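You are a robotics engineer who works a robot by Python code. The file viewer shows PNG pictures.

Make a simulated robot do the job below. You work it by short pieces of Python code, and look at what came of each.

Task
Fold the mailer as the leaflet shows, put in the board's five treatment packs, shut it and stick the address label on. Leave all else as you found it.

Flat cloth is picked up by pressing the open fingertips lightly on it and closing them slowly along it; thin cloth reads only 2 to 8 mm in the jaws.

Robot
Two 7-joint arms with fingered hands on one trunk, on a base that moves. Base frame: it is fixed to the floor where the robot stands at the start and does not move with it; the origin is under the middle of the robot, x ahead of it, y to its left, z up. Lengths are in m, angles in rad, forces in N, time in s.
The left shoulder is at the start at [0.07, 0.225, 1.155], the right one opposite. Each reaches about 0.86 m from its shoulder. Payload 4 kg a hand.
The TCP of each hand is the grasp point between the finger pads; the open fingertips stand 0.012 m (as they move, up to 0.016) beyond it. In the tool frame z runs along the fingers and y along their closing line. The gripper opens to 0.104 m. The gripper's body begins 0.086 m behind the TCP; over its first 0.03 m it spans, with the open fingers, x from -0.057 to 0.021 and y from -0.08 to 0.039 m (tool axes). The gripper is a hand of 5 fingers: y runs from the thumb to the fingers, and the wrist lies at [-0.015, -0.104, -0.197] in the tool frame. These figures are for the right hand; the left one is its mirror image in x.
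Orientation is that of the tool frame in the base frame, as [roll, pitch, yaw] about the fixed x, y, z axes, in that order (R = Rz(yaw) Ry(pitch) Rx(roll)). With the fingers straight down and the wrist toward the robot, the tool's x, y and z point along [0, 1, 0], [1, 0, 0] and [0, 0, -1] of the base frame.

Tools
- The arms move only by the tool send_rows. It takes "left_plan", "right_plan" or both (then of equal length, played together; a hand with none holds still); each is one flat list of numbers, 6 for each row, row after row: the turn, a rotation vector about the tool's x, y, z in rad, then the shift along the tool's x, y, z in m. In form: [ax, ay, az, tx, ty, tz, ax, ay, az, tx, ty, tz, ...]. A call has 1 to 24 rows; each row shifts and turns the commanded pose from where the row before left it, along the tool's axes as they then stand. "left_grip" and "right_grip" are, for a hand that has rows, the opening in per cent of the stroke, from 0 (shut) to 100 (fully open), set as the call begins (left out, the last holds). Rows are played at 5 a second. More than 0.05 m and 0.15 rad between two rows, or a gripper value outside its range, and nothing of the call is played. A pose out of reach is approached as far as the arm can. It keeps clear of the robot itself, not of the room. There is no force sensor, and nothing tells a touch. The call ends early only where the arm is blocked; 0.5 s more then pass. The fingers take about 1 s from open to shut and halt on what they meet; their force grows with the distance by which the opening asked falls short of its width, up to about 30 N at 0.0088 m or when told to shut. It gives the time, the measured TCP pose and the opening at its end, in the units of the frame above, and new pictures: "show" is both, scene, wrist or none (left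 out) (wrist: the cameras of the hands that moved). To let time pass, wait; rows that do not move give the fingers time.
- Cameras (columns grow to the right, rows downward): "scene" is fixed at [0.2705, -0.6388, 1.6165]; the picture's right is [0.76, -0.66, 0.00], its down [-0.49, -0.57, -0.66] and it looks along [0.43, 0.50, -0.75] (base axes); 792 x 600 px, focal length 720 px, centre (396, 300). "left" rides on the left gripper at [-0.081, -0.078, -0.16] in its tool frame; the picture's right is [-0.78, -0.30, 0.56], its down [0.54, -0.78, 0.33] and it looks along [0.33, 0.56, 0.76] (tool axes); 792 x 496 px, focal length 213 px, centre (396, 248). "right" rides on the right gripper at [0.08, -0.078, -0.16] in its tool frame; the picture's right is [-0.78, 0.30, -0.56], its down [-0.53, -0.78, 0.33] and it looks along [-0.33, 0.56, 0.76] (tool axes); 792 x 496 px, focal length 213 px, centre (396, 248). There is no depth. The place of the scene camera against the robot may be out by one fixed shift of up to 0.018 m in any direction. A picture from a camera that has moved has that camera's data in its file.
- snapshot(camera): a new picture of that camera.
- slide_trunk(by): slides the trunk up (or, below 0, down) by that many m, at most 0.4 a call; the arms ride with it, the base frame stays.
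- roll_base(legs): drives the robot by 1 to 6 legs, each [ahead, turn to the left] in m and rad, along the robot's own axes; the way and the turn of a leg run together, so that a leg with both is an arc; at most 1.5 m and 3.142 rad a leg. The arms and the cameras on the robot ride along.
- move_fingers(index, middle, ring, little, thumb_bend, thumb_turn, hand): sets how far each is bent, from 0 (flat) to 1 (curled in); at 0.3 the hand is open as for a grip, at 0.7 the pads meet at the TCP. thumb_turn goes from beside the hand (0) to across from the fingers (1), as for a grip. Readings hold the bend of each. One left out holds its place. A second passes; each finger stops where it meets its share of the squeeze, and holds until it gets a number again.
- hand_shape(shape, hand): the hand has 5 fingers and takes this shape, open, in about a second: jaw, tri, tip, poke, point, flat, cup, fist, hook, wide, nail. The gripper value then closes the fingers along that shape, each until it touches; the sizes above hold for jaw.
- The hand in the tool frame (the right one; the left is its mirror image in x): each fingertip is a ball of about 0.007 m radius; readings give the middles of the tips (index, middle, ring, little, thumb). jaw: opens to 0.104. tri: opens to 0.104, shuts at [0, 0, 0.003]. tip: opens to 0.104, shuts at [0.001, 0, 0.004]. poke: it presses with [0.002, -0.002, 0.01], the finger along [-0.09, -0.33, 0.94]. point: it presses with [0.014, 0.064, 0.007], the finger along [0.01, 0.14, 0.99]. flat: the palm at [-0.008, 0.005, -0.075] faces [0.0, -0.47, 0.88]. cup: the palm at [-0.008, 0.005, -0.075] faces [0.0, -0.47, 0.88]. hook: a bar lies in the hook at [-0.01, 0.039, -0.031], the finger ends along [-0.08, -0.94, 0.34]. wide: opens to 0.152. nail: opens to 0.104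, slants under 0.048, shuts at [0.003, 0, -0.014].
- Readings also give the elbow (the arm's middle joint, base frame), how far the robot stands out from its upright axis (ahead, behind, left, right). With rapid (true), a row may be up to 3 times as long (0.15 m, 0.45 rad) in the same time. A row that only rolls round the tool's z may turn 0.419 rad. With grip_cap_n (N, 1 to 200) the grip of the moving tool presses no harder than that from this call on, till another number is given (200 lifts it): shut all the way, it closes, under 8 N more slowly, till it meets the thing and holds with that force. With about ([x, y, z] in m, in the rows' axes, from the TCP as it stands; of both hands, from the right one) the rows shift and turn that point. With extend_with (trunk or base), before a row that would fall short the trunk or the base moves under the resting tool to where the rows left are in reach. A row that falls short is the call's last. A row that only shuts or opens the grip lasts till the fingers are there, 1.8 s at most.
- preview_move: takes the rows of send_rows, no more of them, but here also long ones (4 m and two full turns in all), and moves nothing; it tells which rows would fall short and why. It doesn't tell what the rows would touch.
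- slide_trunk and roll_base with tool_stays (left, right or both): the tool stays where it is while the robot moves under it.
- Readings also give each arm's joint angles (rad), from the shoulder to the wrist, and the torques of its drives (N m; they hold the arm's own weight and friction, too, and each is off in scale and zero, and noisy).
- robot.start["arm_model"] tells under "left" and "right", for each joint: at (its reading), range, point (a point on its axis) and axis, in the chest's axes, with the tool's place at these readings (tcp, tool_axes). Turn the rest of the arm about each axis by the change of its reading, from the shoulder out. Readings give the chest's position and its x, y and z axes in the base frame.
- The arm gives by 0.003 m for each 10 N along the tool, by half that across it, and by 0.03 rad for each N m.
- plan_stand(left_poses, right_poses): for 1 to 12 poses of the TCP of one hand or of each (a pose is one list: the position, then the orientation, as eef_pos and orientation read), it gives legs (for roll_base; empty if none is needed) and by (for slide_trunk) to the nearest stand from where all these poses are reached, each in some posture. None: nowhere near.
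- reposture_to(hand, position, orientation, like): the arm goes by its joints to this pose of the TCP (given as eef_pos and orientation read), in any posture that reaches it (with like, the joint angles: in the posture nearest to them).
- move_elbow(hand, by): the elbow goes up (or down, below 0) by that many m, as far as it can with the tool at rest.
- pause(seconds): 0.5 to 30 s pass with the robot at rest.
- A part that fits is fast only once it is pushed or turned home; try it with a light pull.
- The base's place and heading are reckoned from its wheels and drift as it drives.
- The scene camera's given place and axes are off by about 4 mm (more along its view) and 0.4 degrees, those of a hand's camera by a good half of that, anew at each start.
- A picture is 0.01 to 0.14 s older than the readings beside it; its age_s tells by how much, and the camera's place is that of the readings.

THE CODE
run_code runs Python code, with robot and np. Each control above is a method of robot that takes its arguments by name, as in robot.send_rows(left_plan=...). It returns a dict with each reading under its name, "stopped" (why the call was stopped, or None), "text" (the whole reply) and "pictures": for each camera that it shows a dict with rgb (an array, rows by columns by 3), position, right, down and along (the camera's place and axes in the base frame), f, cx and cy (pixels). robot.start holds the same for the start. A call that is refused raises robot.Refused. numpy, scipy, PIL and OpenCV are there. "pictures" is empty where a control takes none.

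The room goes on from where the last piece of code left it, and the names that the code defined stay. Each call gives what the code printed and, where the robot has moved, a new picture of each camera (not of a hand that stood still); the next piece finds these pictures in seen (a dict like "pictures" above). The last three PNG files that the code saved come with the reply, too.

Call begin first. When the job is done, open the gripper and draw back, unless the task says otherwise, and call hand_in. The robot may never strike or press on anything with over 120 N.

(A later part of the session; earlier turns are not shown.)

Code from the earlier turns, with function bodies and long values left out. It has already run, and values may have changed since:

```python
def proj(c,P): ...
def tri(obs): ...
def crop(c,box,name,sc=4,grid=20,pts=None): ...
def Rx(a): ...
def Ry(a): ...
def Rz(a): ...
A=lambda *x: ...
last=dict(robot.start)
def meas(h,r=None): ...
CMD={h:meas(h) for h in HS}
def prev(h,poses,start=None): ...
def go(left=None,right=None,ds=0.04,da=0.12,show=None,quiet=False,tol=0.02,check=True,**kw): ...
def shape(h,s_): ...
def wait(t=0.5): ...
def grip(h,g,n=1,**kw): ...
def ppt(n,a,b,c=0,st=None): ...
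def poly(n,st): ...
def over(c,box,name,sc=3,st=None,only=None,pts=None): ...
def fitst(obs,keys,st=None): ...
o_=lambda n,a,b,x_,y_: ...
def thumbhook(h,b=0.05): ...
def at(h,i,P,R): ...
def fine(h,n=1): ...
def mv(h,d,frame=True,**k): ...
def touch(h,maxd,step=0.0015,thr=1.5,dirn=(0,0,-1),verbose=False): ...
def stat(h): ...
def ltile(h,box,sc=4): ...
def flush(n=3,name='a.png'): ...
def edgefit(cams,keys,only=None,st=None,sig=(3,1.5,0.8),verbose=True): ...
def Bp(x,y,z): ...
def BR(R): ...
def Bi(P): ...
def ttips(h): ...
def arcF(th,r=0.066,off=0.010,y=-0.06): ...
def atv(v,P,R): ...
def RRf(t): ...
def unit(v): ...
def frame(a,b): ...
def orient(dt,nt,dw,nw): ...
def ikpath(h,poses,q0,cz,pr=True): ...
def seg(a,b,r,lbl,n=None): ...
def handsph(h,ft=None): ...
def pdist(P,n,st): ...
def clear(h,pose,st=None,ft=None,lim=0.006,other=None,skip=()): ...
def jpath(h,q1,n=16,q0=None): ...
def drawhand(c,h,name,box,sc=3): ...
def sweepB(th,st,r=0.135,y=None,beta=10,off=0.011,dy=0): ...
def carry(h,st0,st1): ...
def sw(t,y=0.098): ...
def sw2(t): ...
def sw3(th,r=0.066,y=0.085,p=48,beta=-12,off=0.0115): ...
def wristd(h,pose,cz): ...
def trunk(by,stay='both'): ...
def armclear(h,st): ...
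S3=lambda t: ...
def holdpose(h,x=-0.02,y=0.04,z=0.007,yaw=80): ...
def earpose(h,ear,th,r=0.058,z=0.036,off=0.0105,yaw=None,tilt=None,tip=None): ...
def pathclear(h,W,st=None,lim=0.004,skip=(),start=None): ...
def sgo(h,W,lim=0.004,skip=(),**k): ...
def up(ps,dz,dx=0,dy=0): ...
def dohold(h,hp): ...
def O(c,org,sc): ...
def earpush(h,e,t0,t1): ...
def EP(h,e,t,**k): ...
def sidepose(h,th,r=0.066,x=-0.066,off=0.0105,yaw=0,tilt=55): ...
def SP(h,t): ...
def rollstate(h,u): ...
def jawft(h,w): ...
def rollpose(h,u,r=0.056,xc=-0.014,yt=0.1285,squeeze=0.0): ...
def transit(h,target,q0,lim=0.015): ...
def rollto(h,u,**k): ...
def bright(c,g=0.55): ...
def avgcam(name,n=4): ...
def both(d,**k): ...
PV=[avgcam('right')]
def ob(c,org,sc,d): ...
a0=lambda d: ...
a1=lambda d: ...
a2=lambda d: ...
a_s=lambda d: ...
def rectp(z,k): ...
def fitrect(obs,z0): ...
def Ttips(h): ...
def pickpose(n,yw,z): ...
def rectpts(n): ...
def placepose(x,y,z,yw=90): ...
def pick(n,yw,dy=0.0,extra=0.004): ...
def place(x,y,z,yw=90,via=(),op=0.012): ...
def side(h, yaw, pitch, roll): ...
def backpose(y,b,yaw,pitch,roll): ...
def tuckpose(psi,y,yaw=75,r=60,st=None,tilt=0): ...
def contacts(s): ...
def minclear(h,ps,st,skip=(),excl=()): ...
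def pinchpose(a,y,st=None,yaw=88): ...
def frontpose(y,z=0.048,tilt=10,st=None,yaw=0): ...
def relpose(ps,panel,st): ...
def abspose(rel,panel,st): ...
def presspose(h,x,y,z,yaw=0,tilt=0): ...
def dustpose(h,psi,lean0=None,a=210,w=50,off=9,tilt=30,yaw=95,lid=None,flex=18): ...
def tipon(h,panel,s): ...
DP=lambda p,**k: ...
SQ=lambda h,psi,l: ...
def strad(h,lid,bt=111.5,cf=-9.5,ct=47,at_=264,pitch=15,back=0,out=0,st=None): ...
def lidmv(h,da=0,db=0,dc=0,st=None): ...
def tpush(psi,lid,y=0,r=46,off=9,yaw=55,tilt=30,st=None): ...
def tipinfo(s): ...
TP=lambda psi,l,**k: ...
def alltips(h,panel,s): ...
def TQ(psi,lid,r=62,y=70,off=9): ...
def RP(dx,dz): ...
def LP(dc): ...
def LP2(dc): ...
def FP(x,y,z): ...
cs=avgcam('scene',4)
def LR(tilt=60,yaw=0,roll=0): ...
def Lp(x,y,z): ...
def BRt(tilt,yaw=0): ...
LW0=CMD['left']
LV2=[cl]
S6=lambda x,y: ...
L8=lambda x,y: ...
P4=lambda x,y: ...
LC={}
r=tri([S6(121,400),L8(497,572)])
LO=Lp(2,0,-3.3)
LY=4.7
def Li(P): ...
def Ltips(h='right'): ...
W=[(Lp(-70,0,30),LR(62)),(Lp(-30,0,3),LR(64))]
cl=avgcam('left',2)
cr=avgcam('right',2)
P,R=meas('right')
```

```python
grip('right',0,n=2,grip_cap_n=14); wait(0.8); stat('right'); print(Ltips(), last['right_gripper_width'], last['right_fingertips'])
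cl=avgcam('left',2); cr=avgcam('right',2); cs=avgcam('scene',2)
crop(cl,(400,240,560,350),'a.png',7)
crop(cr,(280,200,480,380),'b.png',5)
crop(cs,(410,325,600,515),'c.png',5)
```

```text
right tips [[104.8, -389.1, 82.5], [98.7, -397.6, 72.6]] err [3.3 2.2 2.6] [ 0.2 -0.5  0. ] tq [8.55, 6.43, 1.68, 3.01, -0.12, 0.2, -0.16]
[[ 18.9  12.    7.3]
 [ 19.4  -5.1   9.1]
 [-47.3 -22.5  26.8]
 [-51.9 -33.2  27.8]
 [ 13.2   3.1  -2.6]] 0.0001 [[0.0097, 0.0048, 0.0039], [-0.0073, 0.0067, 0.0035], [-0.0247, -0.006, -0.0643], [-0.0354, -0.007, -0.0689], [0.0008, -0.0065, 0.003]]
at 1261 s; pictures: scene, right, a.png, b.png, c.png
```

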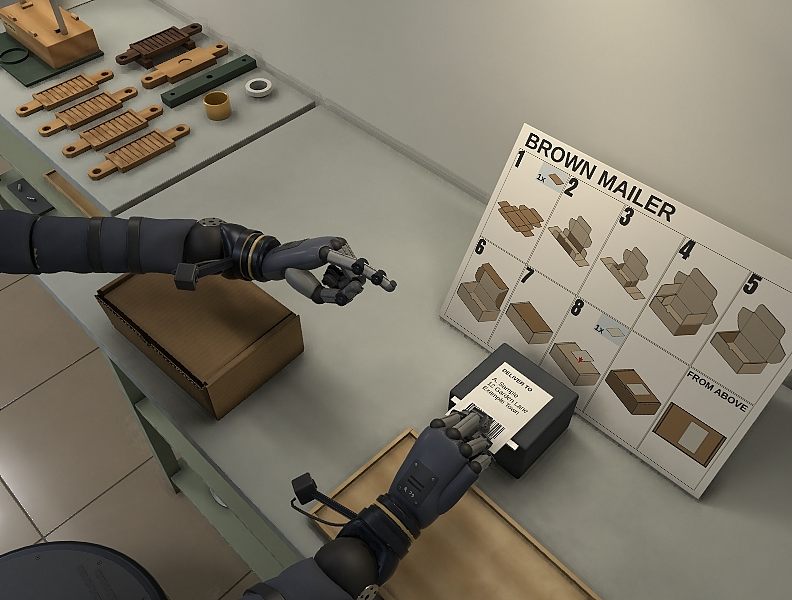

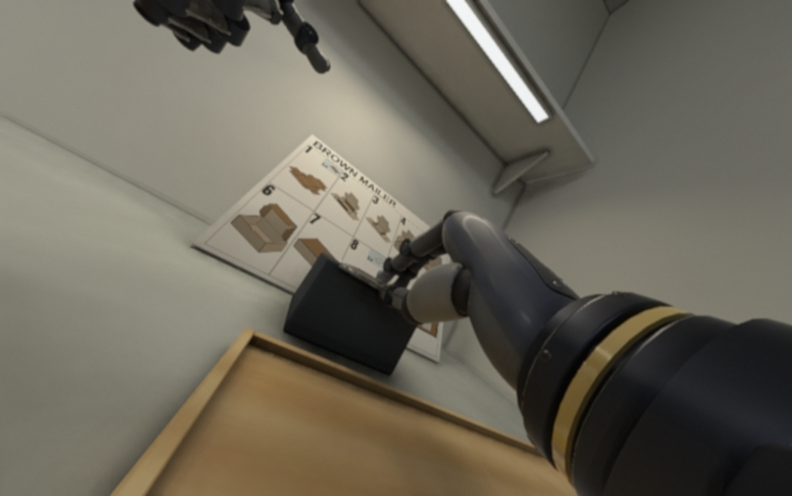

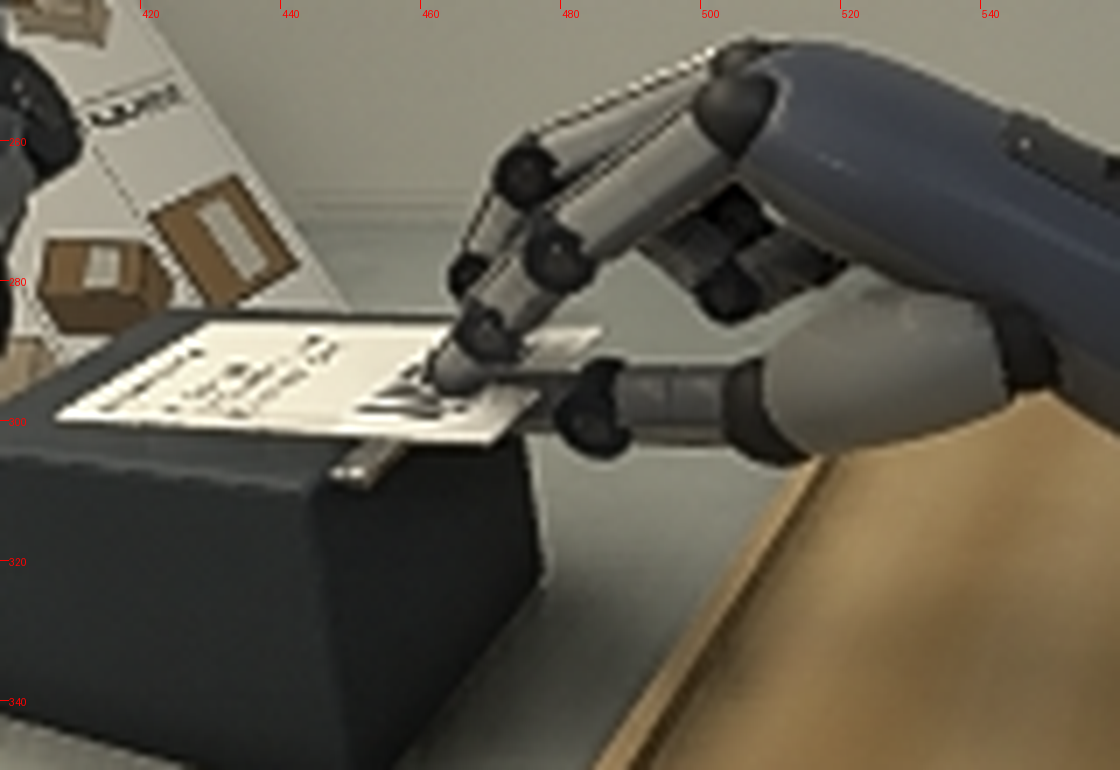

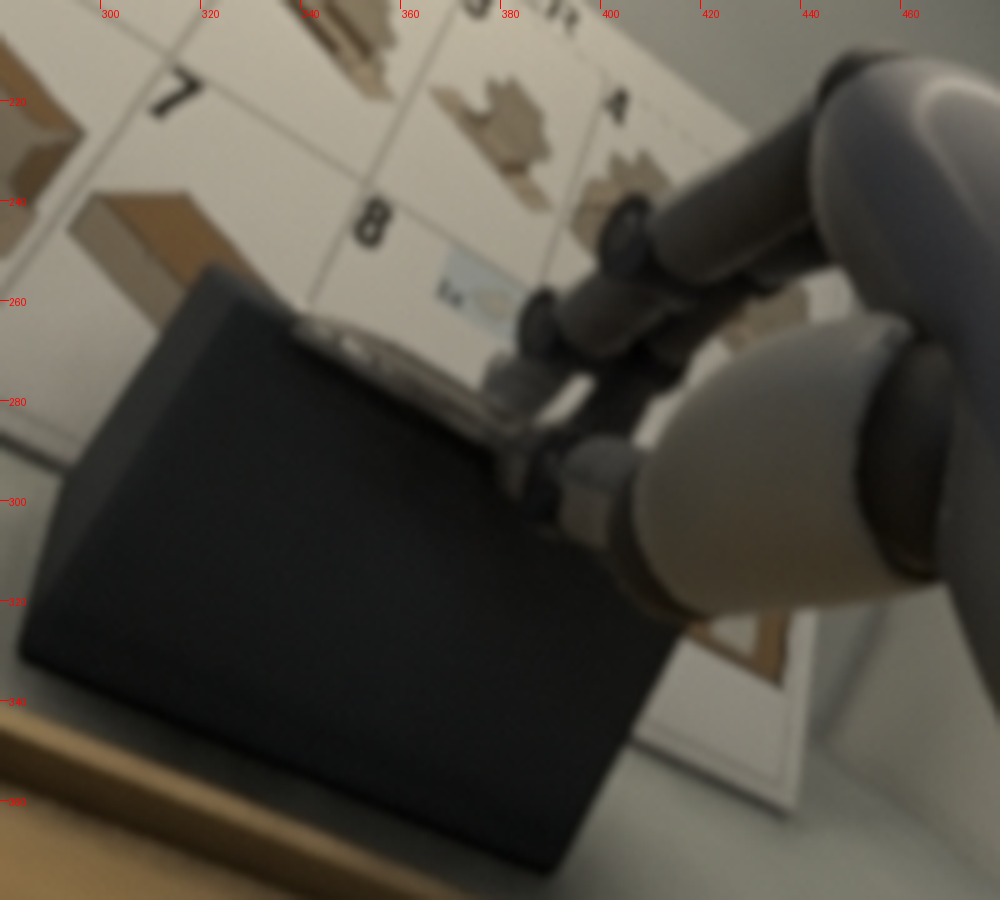

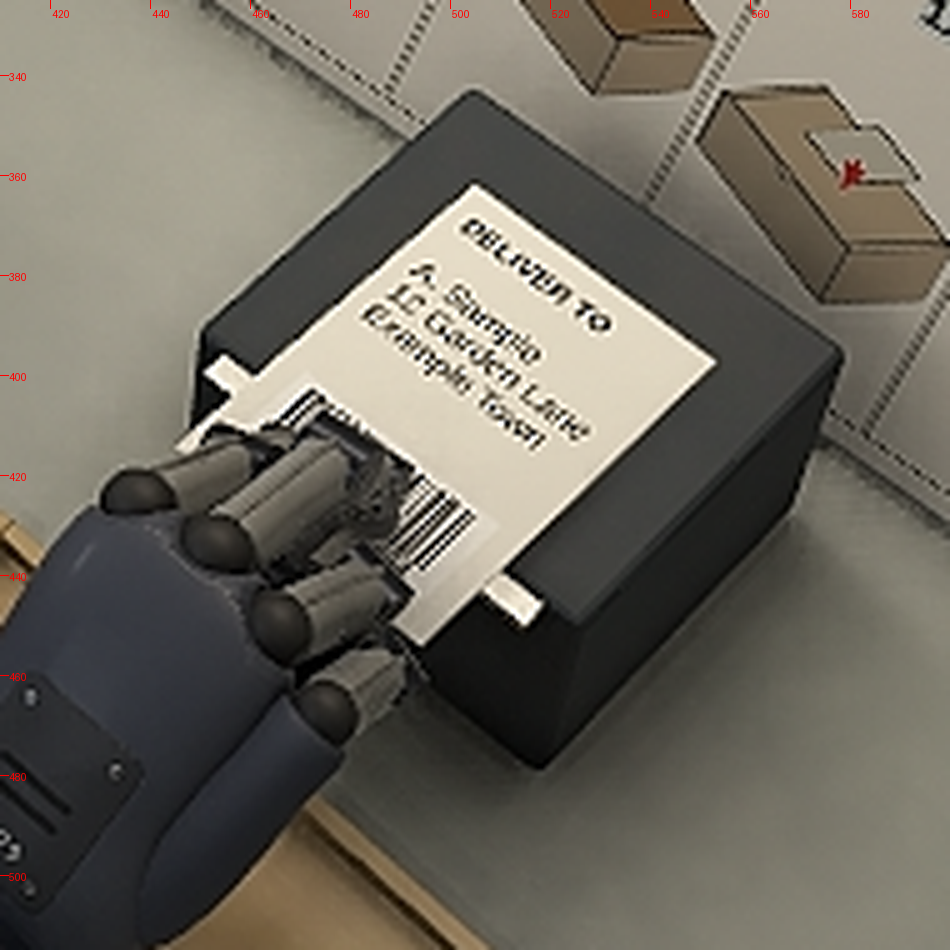

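```python
go(right=[(Lp(10.5,0,9),LR(64)),(Lp(12,0,17),LR(64))],ds=0.003,quiet=True); wait(0.6); stat('right'); print(Ltips(), last['right_gripper_width'], last['right_fingertips'])
cl=avgcam('left',2); cr=avgcam('right',2); cs=avgcam('scene',2)
crop(cl,(400,230,560,350),'a.png',7)
crop(cr,(280,200,480,380),'b.png',5)
crop(cs,(410,325,600,515),'c.png',5)
```

```text
right tips [[105.4, -389.7, 98.4], [100.3, -397.6, 87.9]] err [2.4 2.6 3.3] [ 0.1 -0.1  0.1] tq [10.54, 7.4, 2.76, 3.89, 0.02, 0.79, -0.12]
[[ 19.6  11.4  23.2]
 [ 20.4  -4.7  24.8]
 [-46.6 -22.6  43.5]
 [-52.3 -34.8  47.3]
 [ 14.9   3.2  12.7]] 0.0001 [[0.0088, 0.0049, 0.0034], [-0.0073, 0.0067, 0.0035], [-0.0251, -0.0057, -0.065], [-0.0372, -0.0048, -0.0718], [0.0006, -0.0066, 0.0038]]
at 1263 s; pictures: scene, right, a.png, b.png, c.png
```

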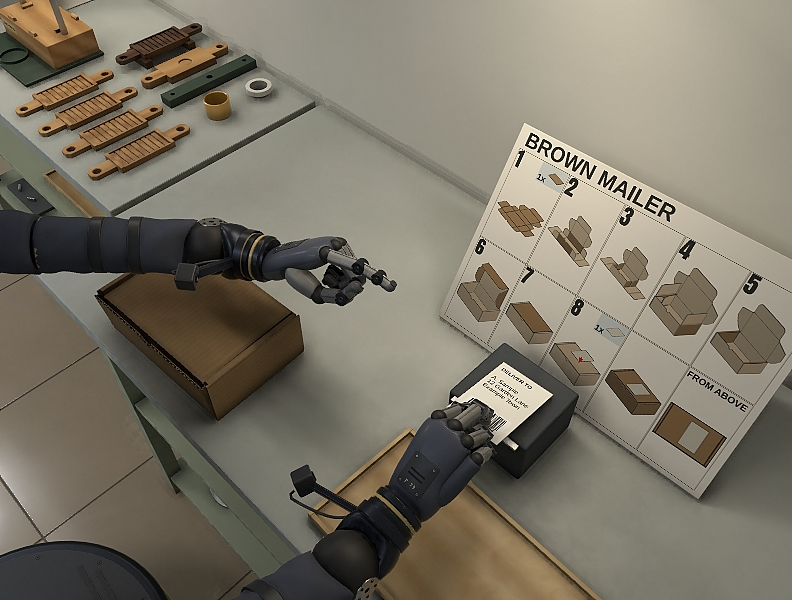

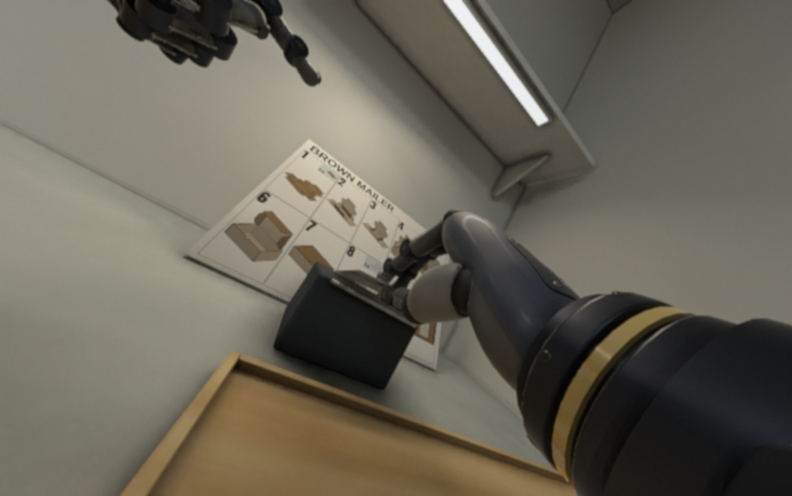

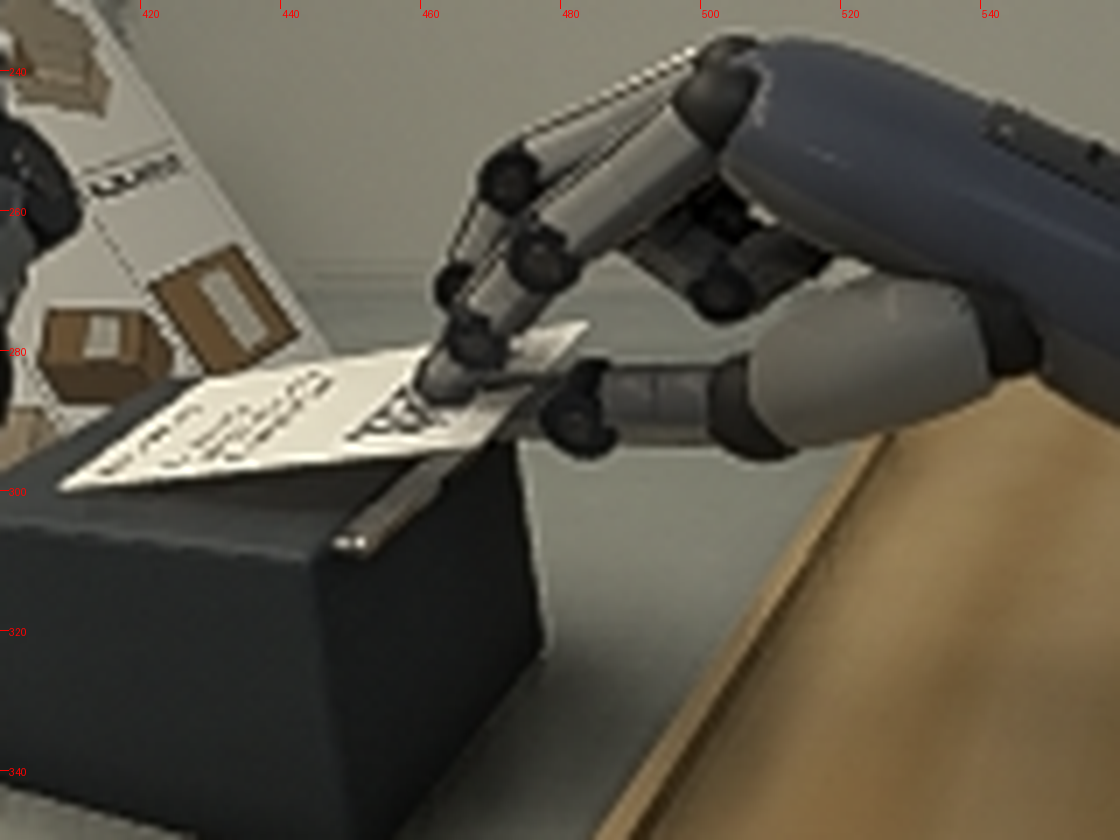

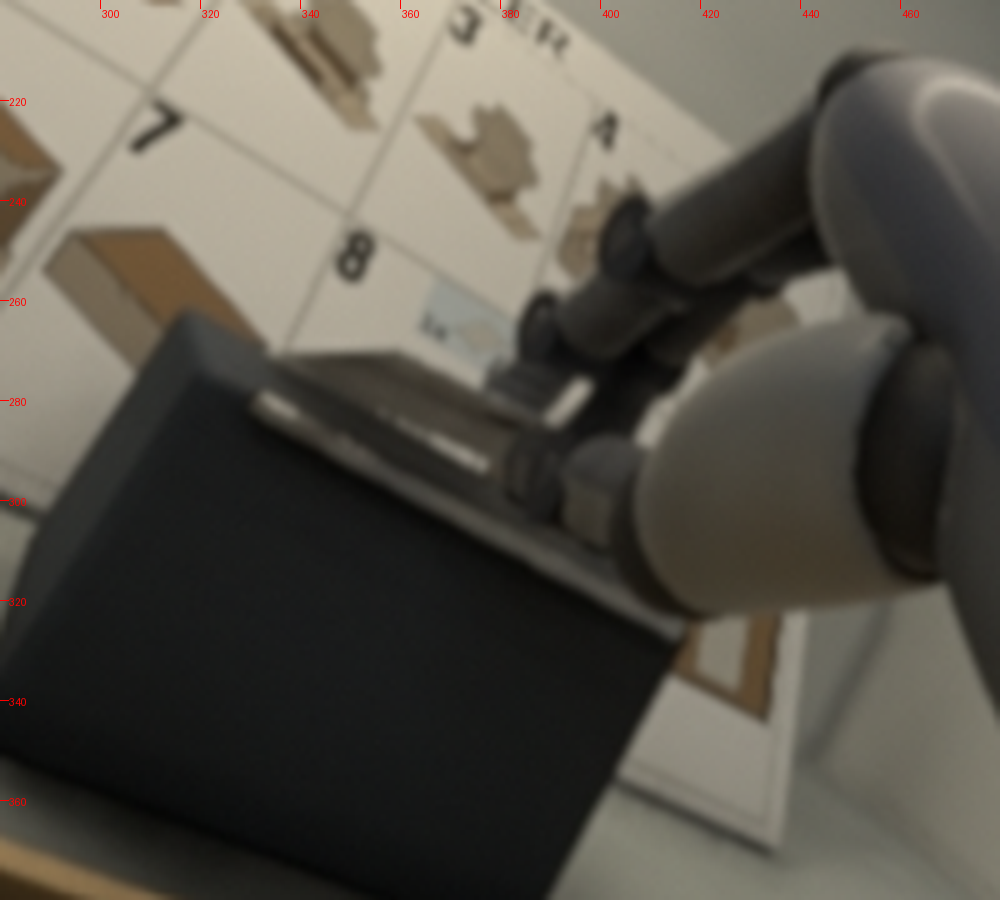

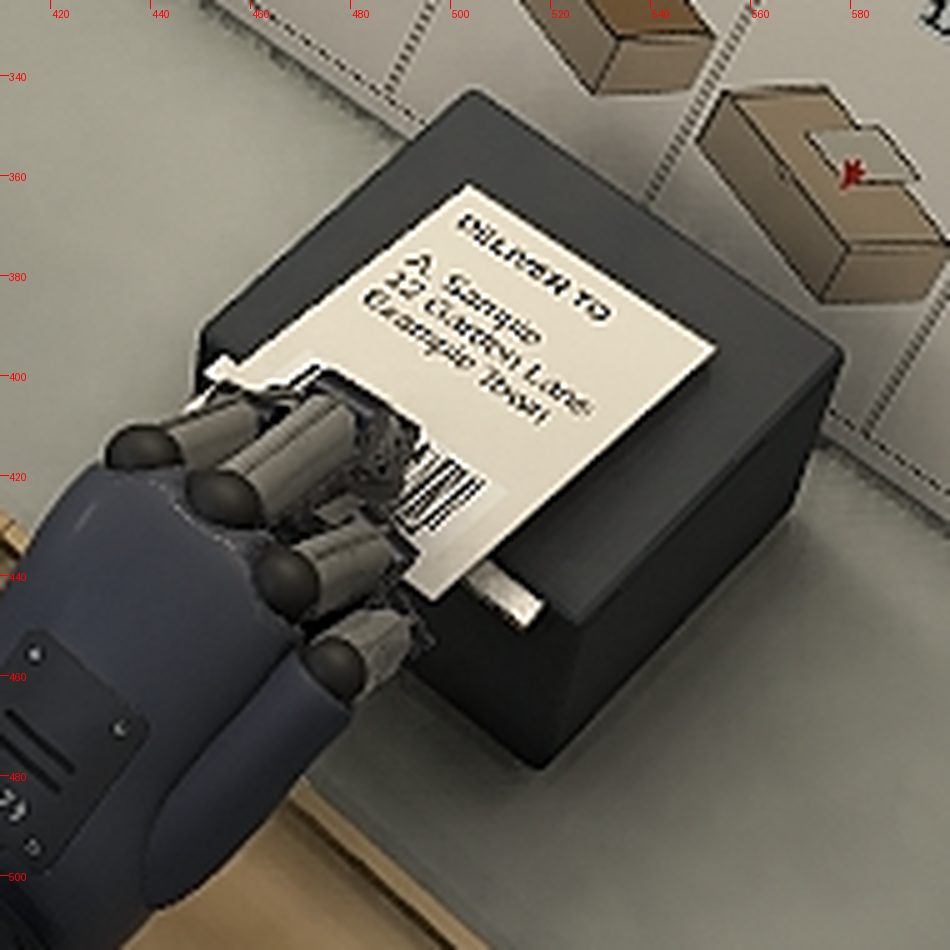

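```python
go(right=[(Lp(14,0,35),LR(64)),(Lp(14,0,60),LR(64)),(Lp(5,0,85),LR(64))],ds=0.006,quiet=True); wait(1.0); stat('right'); print(Ltips(), last['right_gripper_width'], last['right_fingertips'])
cl=avgcam('left',3); cr=avgcam('right',3); cs=avgcam('scene',3)
crop(cl,(400,190,560,340),'a.png',7)
crop(cr,(280,200,480,380),'b.png',5)
crop(cs,(400,300,590,490),'c.png',5)
```

```text
right tips [[98.2, -390.5, 164.9], [93.3, -400.1, 157.6]] err [2.7 1.8 3.1] [0.1 0.  0.1] tq [9.59, 7.95, 3.22, 4.55, -0.05, 0.93, -0.06]
[[ 12.4  10.2  89.7]
 [ 13.6  -7.8  93.4]
 [-52.1 -24.1 112.7]
 [-58.9 -35.5 115.2]
 [  8.    0.3  82.4]] 0.0001 [[0.0084, 0.0035, 0.0036], [-0.0096, 0.0074, 0.003], [-0.0258, -0.0041, -0.0646], [-0.0372, -0.0048, -0.0718], [-0.0015, -0.005, 0.0028]]
at 1267 s; pictures: scene, right, a.png, b.png, c.png
```

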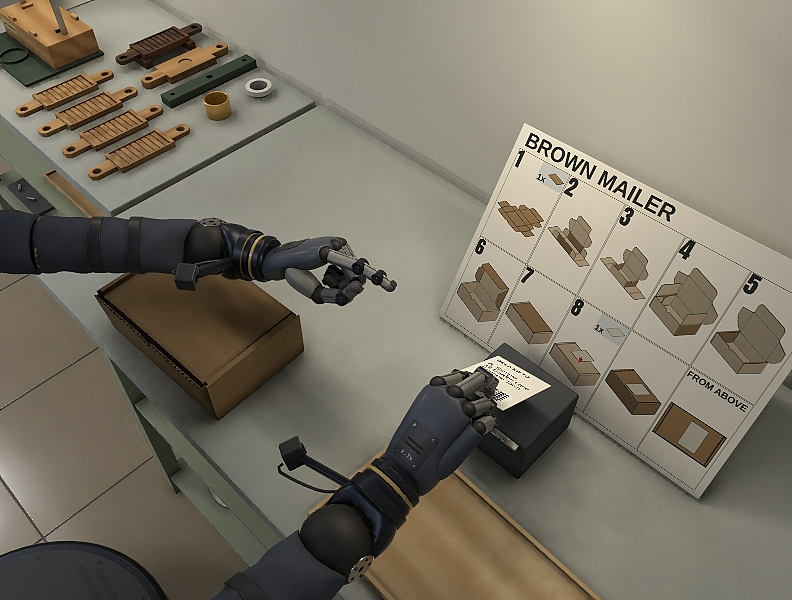

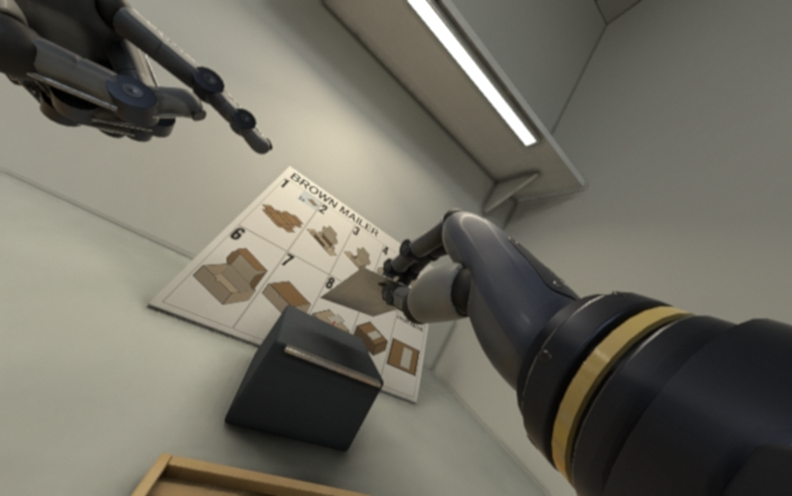

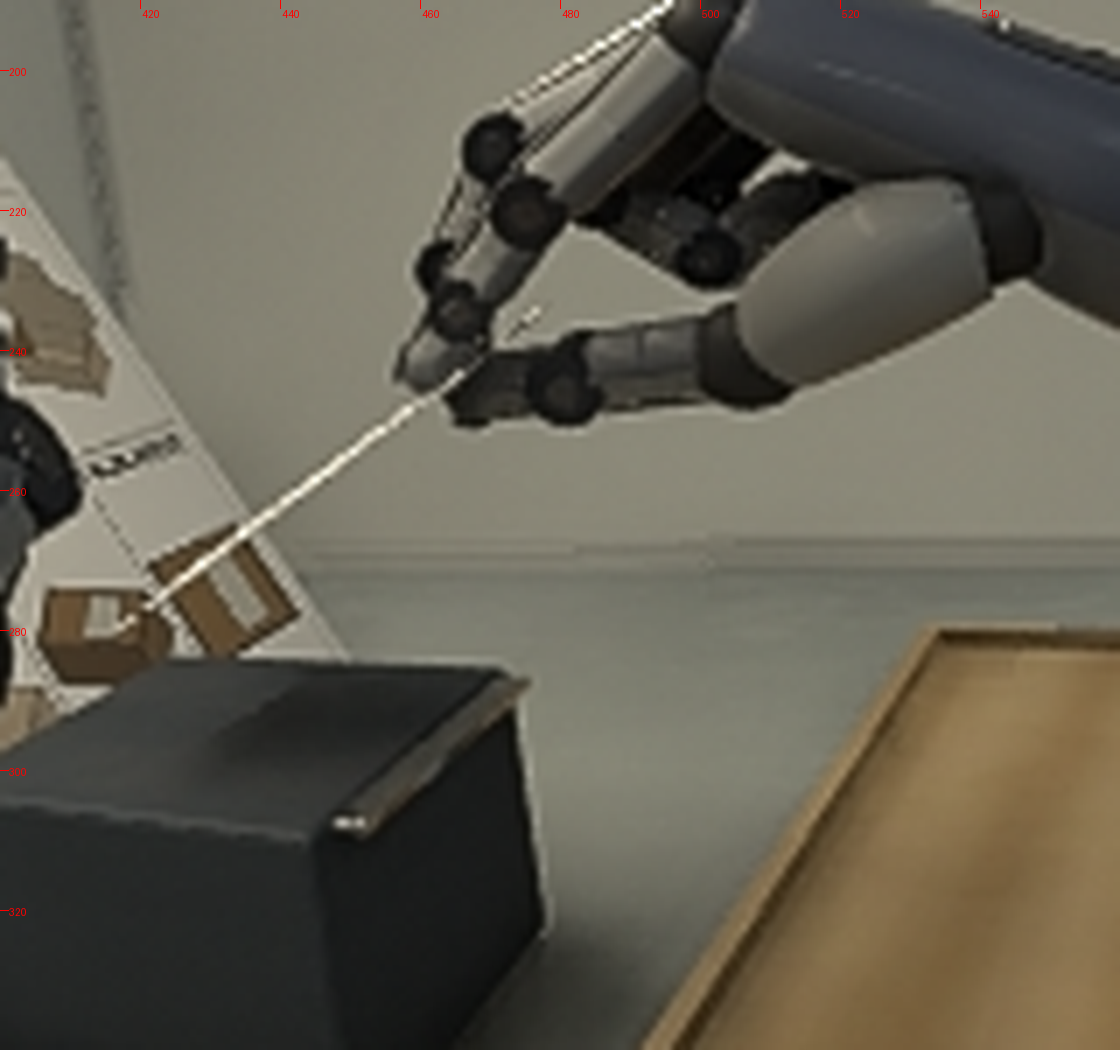

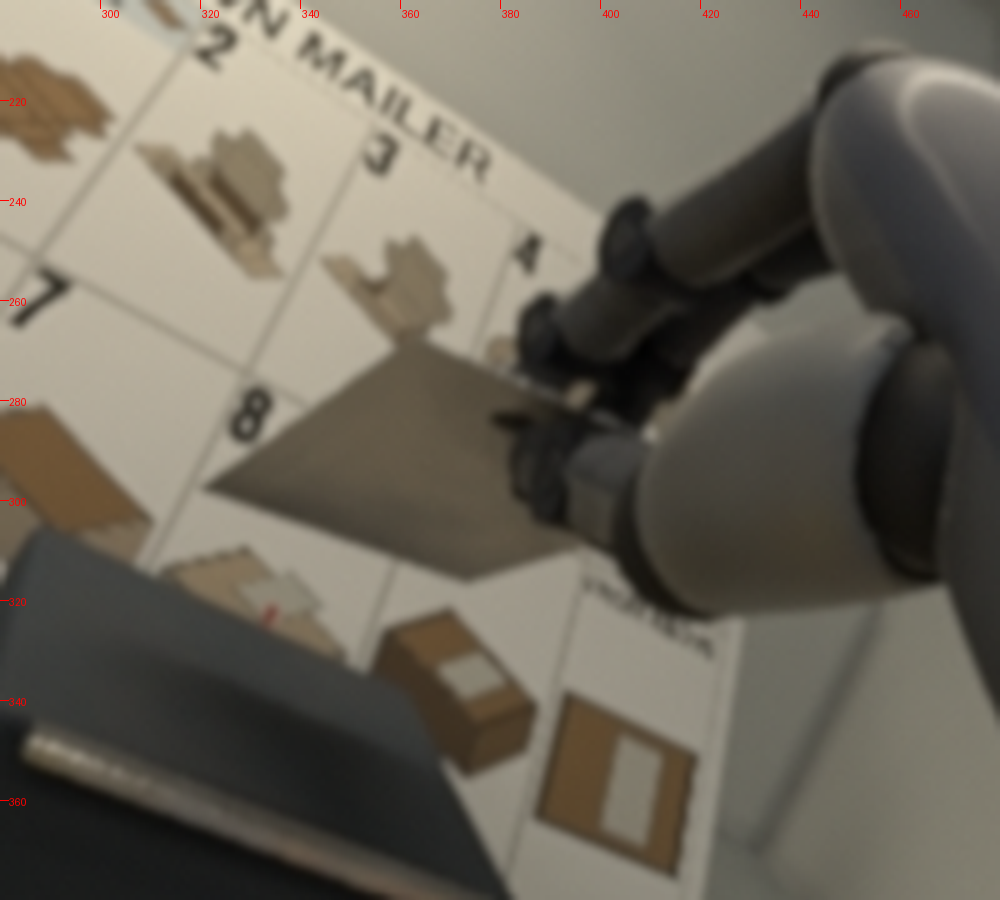

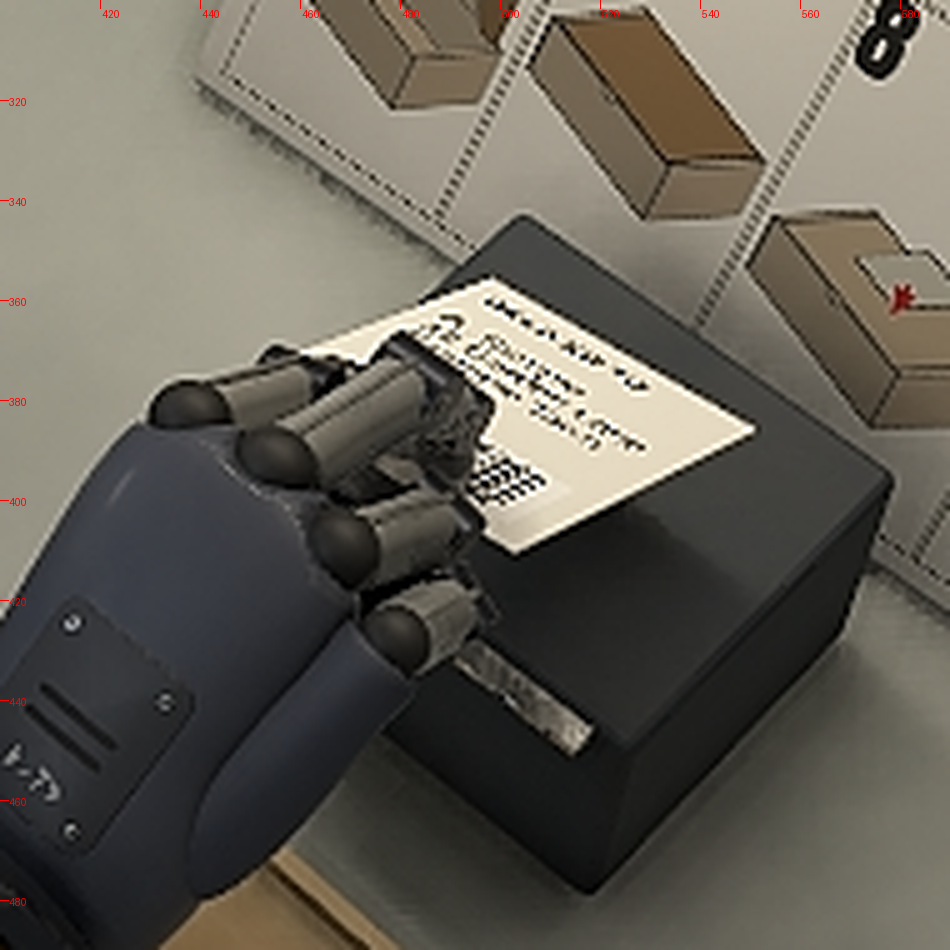

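```python
from scipy.optimize import least_squares
LL,LWd=0.114,0.076
CRN={'NL':A(0,LWd/2,0),'NR':A(0,-LWd/2,0),'FL':A(LL,LWd/2,0),'FR':A(LL,-LWd/2,0)}
def labpose(z): return (A(*z[:3]),Rz(z[3])@Ry(z[4])@Rx(z[5]))
def fitlab(obs,z0):
    def f(z):
        P,R=labpose(z); r=[]
        for c,k,u,v in obs: r+=list(np.array(proj(c,P+R@CRN[k]))-[u,v])
        return r
    s=least_squares(f,z0,x_scale=[.001,.001,.001,1,1,1]); print(np.round(s.x[:3],4),np.round(s.x[3:],1),'res',np.round(s.fun,1)); return s.x
def oo(c,org,sc,d): return [(c,k,org[0]+x/sc,org[1]+y/sc) for k,(x,y) in d.items()]
obs=oo(cs,(400,300),5,{'FL':(491,277),'FR':(758,429),'NR':(516,553)})+oo(cr,(280,200),5,{'FL':(203,487),'FR':(467,581),'NL':(408,335)})+oo(cl,(400,190),7,{'FL':(118,625),'NR':(545,308)})
z=fitlab(obs,list(Lp(0,0,95))+[4,30,-10])
Pl,Rl=labpose(z); P,R=meas('right')
REL=(R.T@(Pl-P),R.T@Rl)
print(np.round(REL[0]*1000,1)); print(np.round(REL[1],2))
for k in CRN: print(k,Li(Pl+Rl@CRN[k]))
print('tips in label frame',[np.round(Rl.T@(P+R@np.array(t)-Pl)*1000,1) for t in last['right_fingertips']])
```

```text
[ 0.6295 -0.3709  0.9677] [ 3.7 29.2 -7.9] res [ 1.   0.3  0.8 -0.1 -0.2  0.1 -1.1 -0.3  0.4 -0.6  0.8 -0.5 -2.1  3.2  2.6 -0.7]
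[ -0.7  -1.  -10.8]
[[-0.02  0.99  0.13]
 [-0.06 -0.13  0.99]
 [ 1.    0.01  0.06]]
NL [-4.3 38.8 87.4]
NR [ -0.5 -36.6  96.5]
FL [95.2 37.1 31.8]
FR [ 99.  -38.3  40.9]
tips in label frame [array([13.9,  8.6,  6.4]), array([13.4, -9.8,  7.9]), array([-53.1, -25. ,  -9.4]), array([-60.1, -36.3, -12. ]), array([13.8, -0.1, -3.3])]
at 1267 s; pictures: none, as the robot has not moved
```

```python
cs=avgcam('scene',8)
crop(cs,(540,330,760,500),'a.png',5)
import cv2
src=np.float32([[678,401],[727,434],[704,469],[653,433]])
crop(cs,(640,390,740,480),'b.png',11)
```

```text
at 1267 s; pictures: a.png, b.png
```

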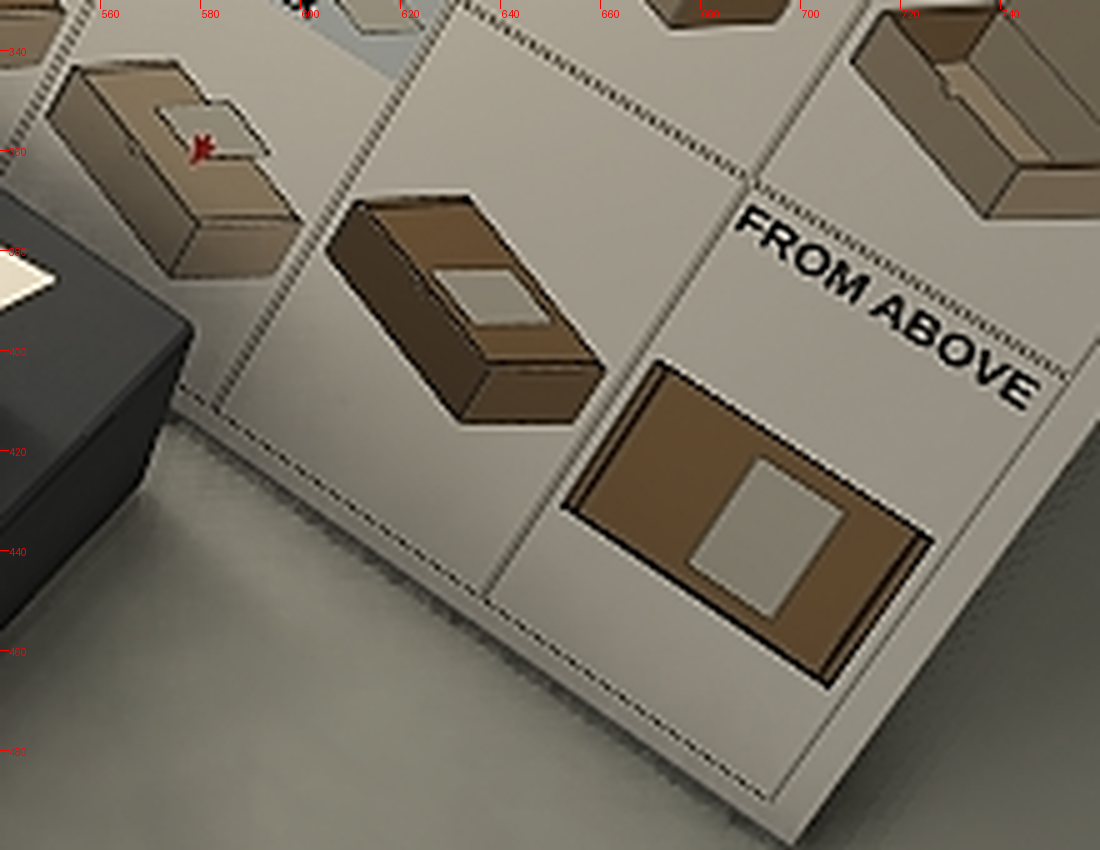

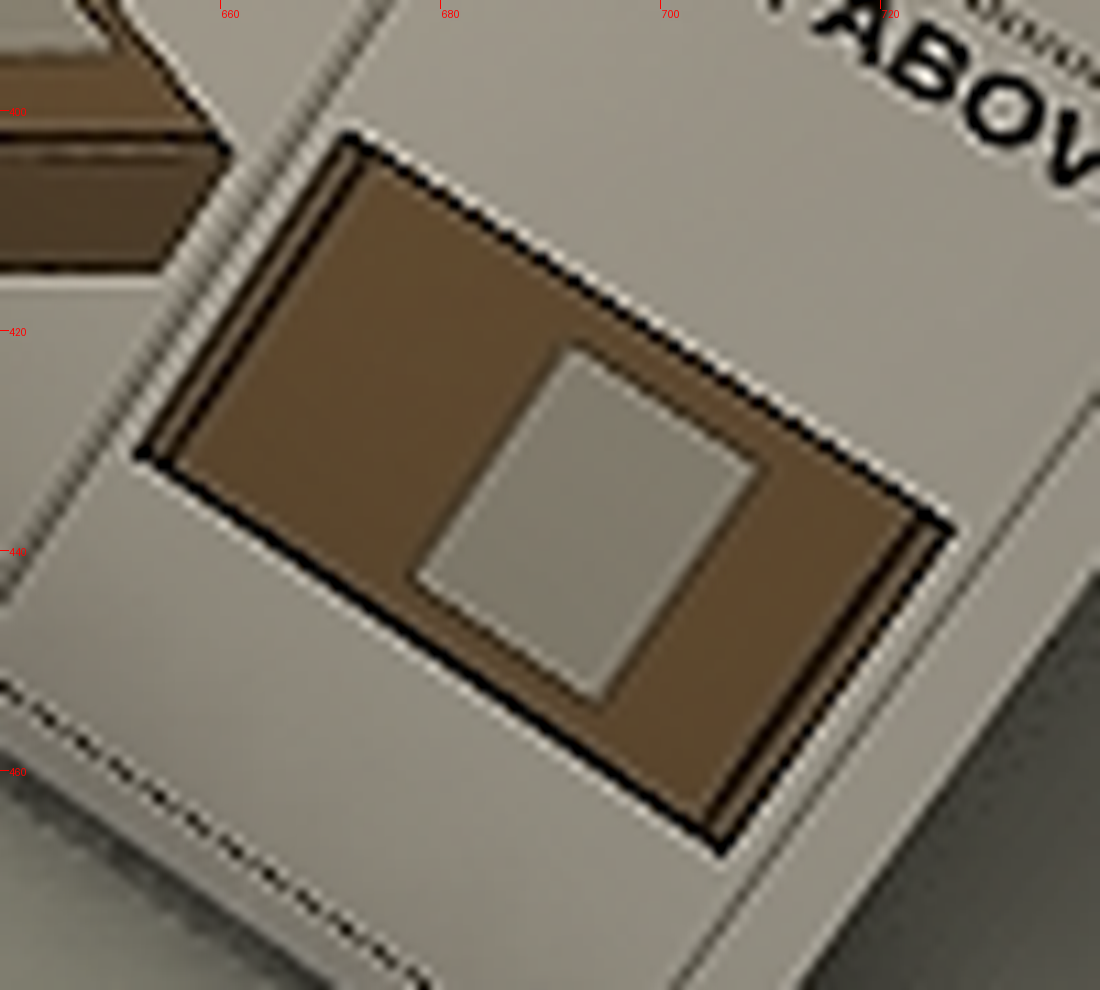

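```python
src=np.float32([[346,135],[953,530],[722,852],[140,453]])
dst=np.float32([[77.5,118],[77.5,-118],[-77.5,-118],[-77.5,118]])
Hh=cv2.getPerspectiveTransform(src,dst)
lab=cv2.perspectiveTransform(np.float32([[[570,342],[764,466],[600,707],[409,579]]]),Hh)[0]
print(np.round(lab,1),lab.mean(0))
# move the left hand back to the left of the box, out of the way
W=[(CMD['left'][0]+A(0,0.03,0.06),CMD['left'][1]),LW0]
print(prev('left',W)); sgo('left',W); wait(0.5)
cl=avgcam('left',3); cs=avgcam('scene',4)
over(cs,(70,210,320,440),'a.png',4.5,only=['lid','F','SR','SL','TR','TL'])
over(cl,(350,290,580,496),'b.png',5,only=['lid','F','SR','SL','TR','TL'])
```

```text
[[ 57.3  17.1]
 [ 58.4 -57.6]
 [-57.  -58.7]
 [-57.7  17.3]] [  0.2437 -20.459 ]
every row is in reach
left fingertips at the last pose, as now bent (base frame): [[0.496, 0.115, 1.077], [0.466, 0.197, 1.041], [0.476, 0.208, 1.034], [0.485, 0.216, 1.031], [0.469, 0.147, 1.066]]
at 1271 s; pictures: scene, left, a.png, b.png
```

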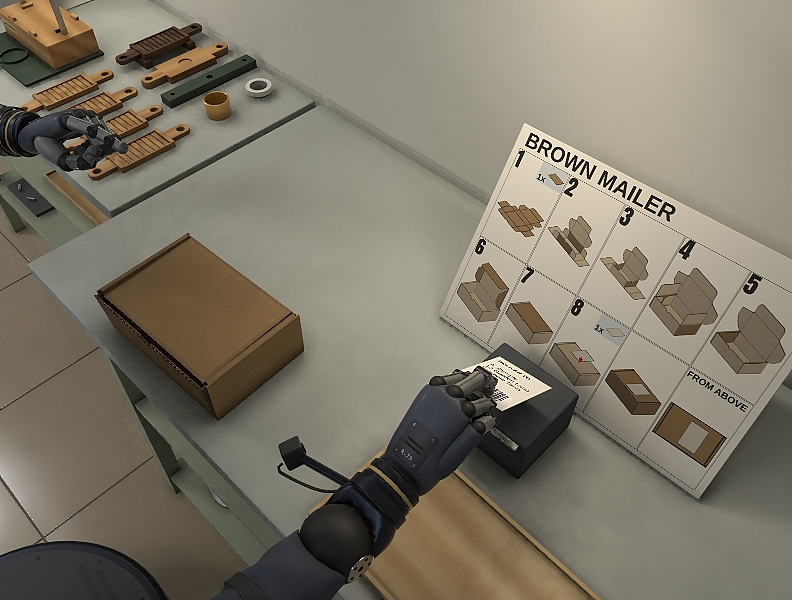

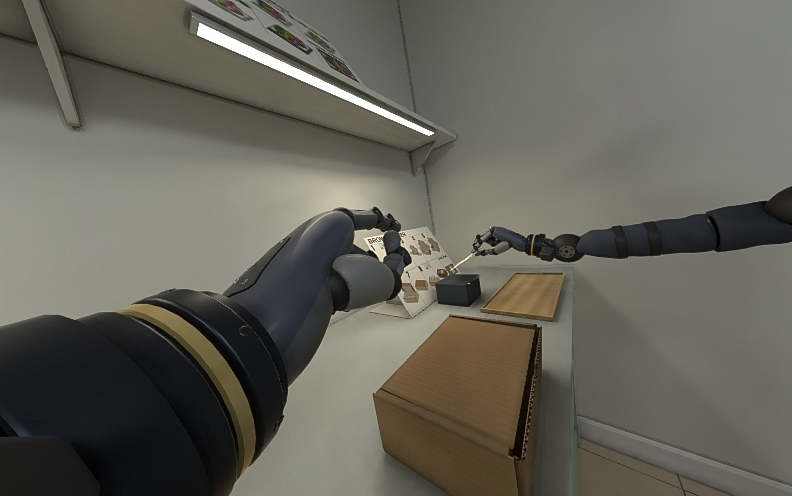

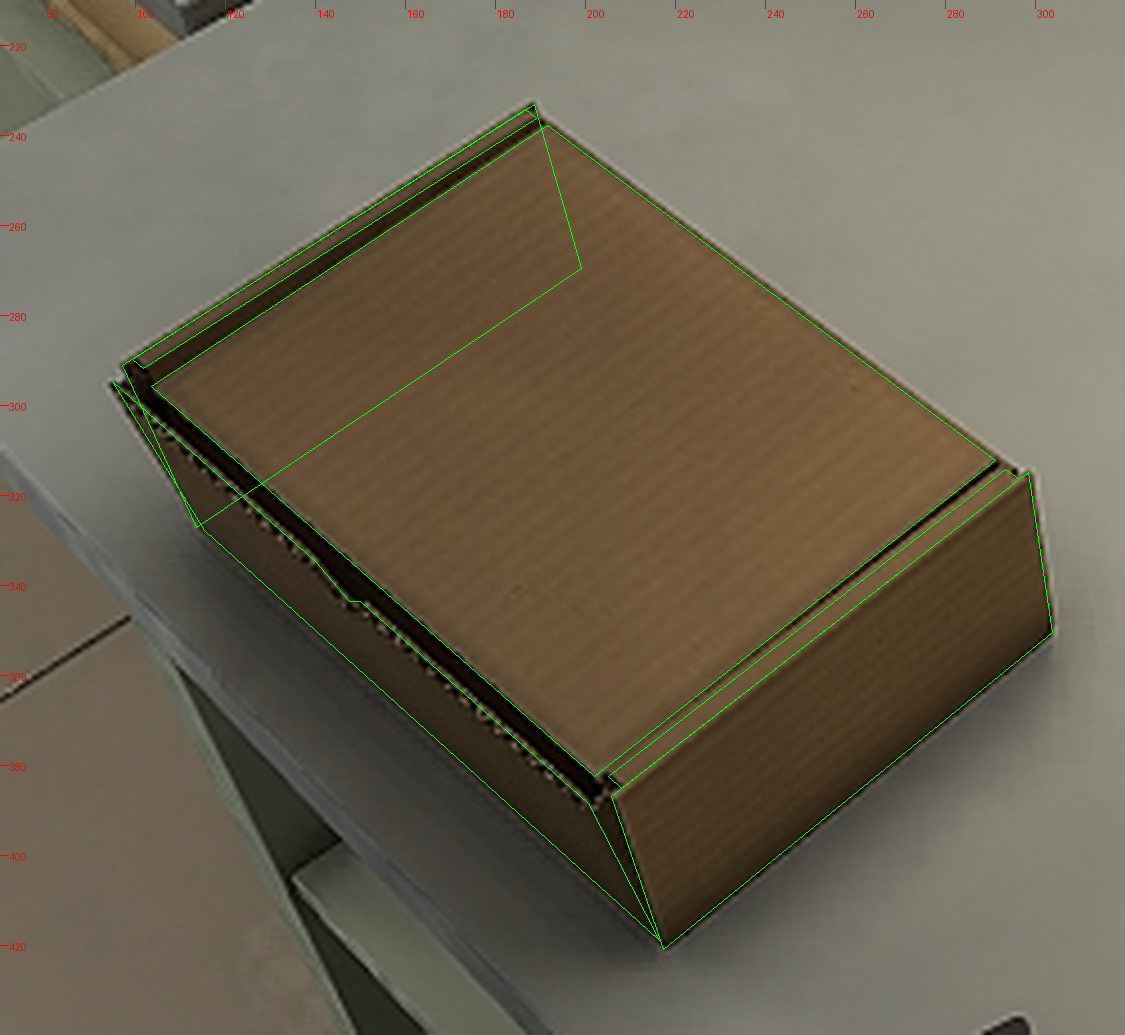

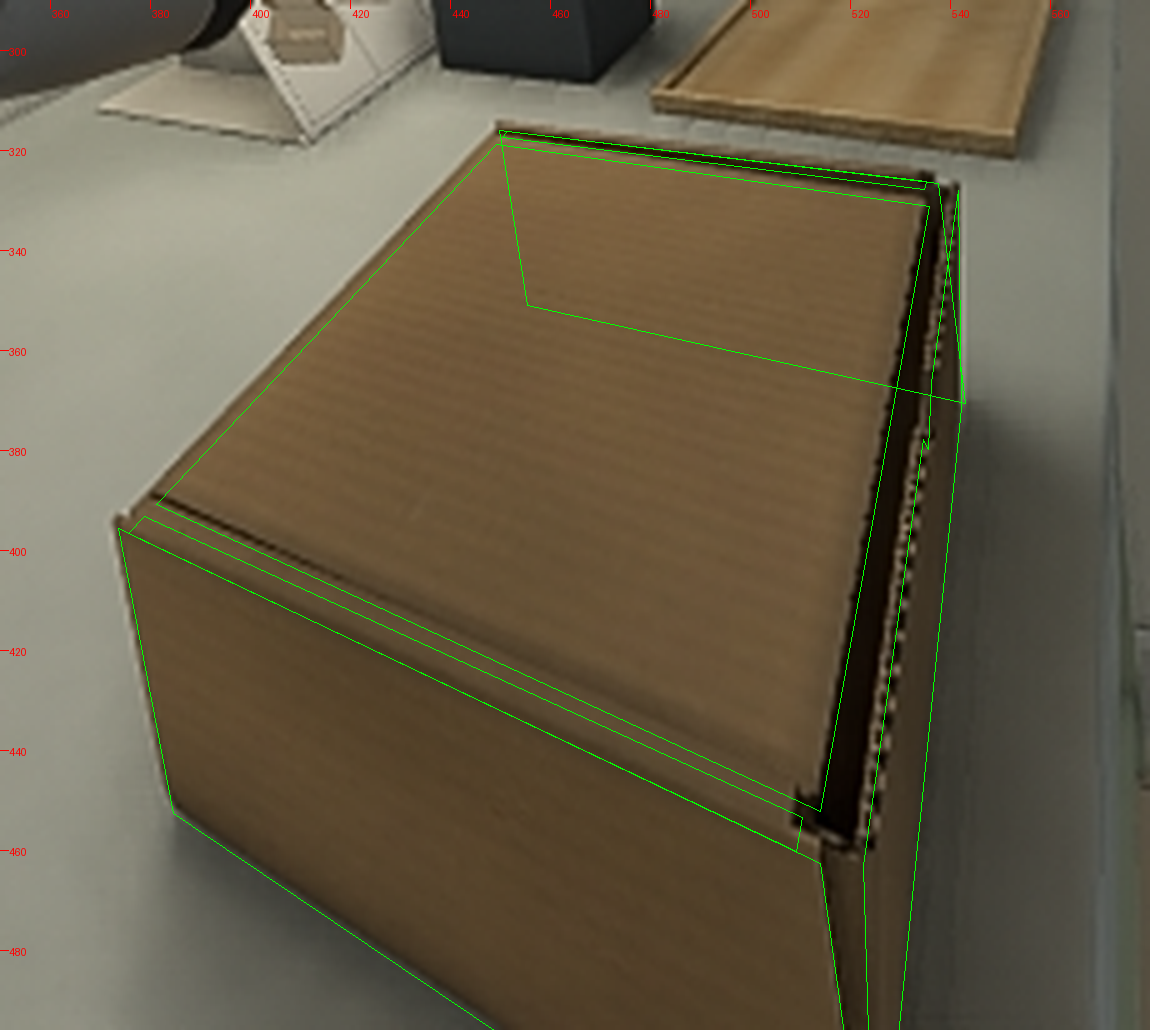

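```python
YT=-0.0204
def hand_for(far,pitch,yaw=0,roll=0):
    Rl=BR(Rz(yaw)@Ry(pitch)@Rx(roll)); Pl=Bp(*far)-Rl@A(LL,0,0)
    R=Rl@REL[1].T; return (Pl-R@REL[0],R)
H1=hand_for((0.057,YT,0.079),29)
print(np.round(Bi(H1[0])*1000,1)); print(np.round(BR(np.eye(3)).T@H1[1],2))
Hlow=(H1[0]+BR(np.eye(3))@A(-0.0113,0,-0.033),H1[1])
Wc=[(Lp(-40,20,130),LR(64)),up(hand_for((0.057,-0.19,0.079),29),0.07),up(H1,0.05),up(H1,0.015)]
print([round(wristd('right',w,last['chest position'][2]),3) for w in Wc+[H1,Hlow]])
print(prev('right',Wc+[H1,Hlow,(Hlow[0]+BR(np.eye(3))@A(-0.04,0,0),H1[1])]))
print(clear('right',Hlow,lim=0.015))
```

```text
[-32.6 -19.7 130.5]
[[ 0.05  0.43  0.9 ]
 [ 0.99 -0.13  0.01]
 [ 0.12  0.89 -0.43]]
[np.float64(0.434), np.float64(0.338), np.float64(0.388), np.float64(0.415), np.float64(0.427), np.float64(0.449)]
every row is in reach
right fingertips at the last pose, as now bent (base frame): [[0.422, -0.007, 0.903], [0.423, -0.024, 0.903], [0.36, -0.047, 0.922], [0.355, -0.06, 0.922], [0.417, -0.015, 0.895]]
{'thumbmc/F': 15, 'thumb/F': 14, 'index_tip/lid': 15, 'middle_tip/lid': 15, 'thumb/lid': 8, 'thumb_tip/lid': 7}
at 1271 s; pictures: scene
```

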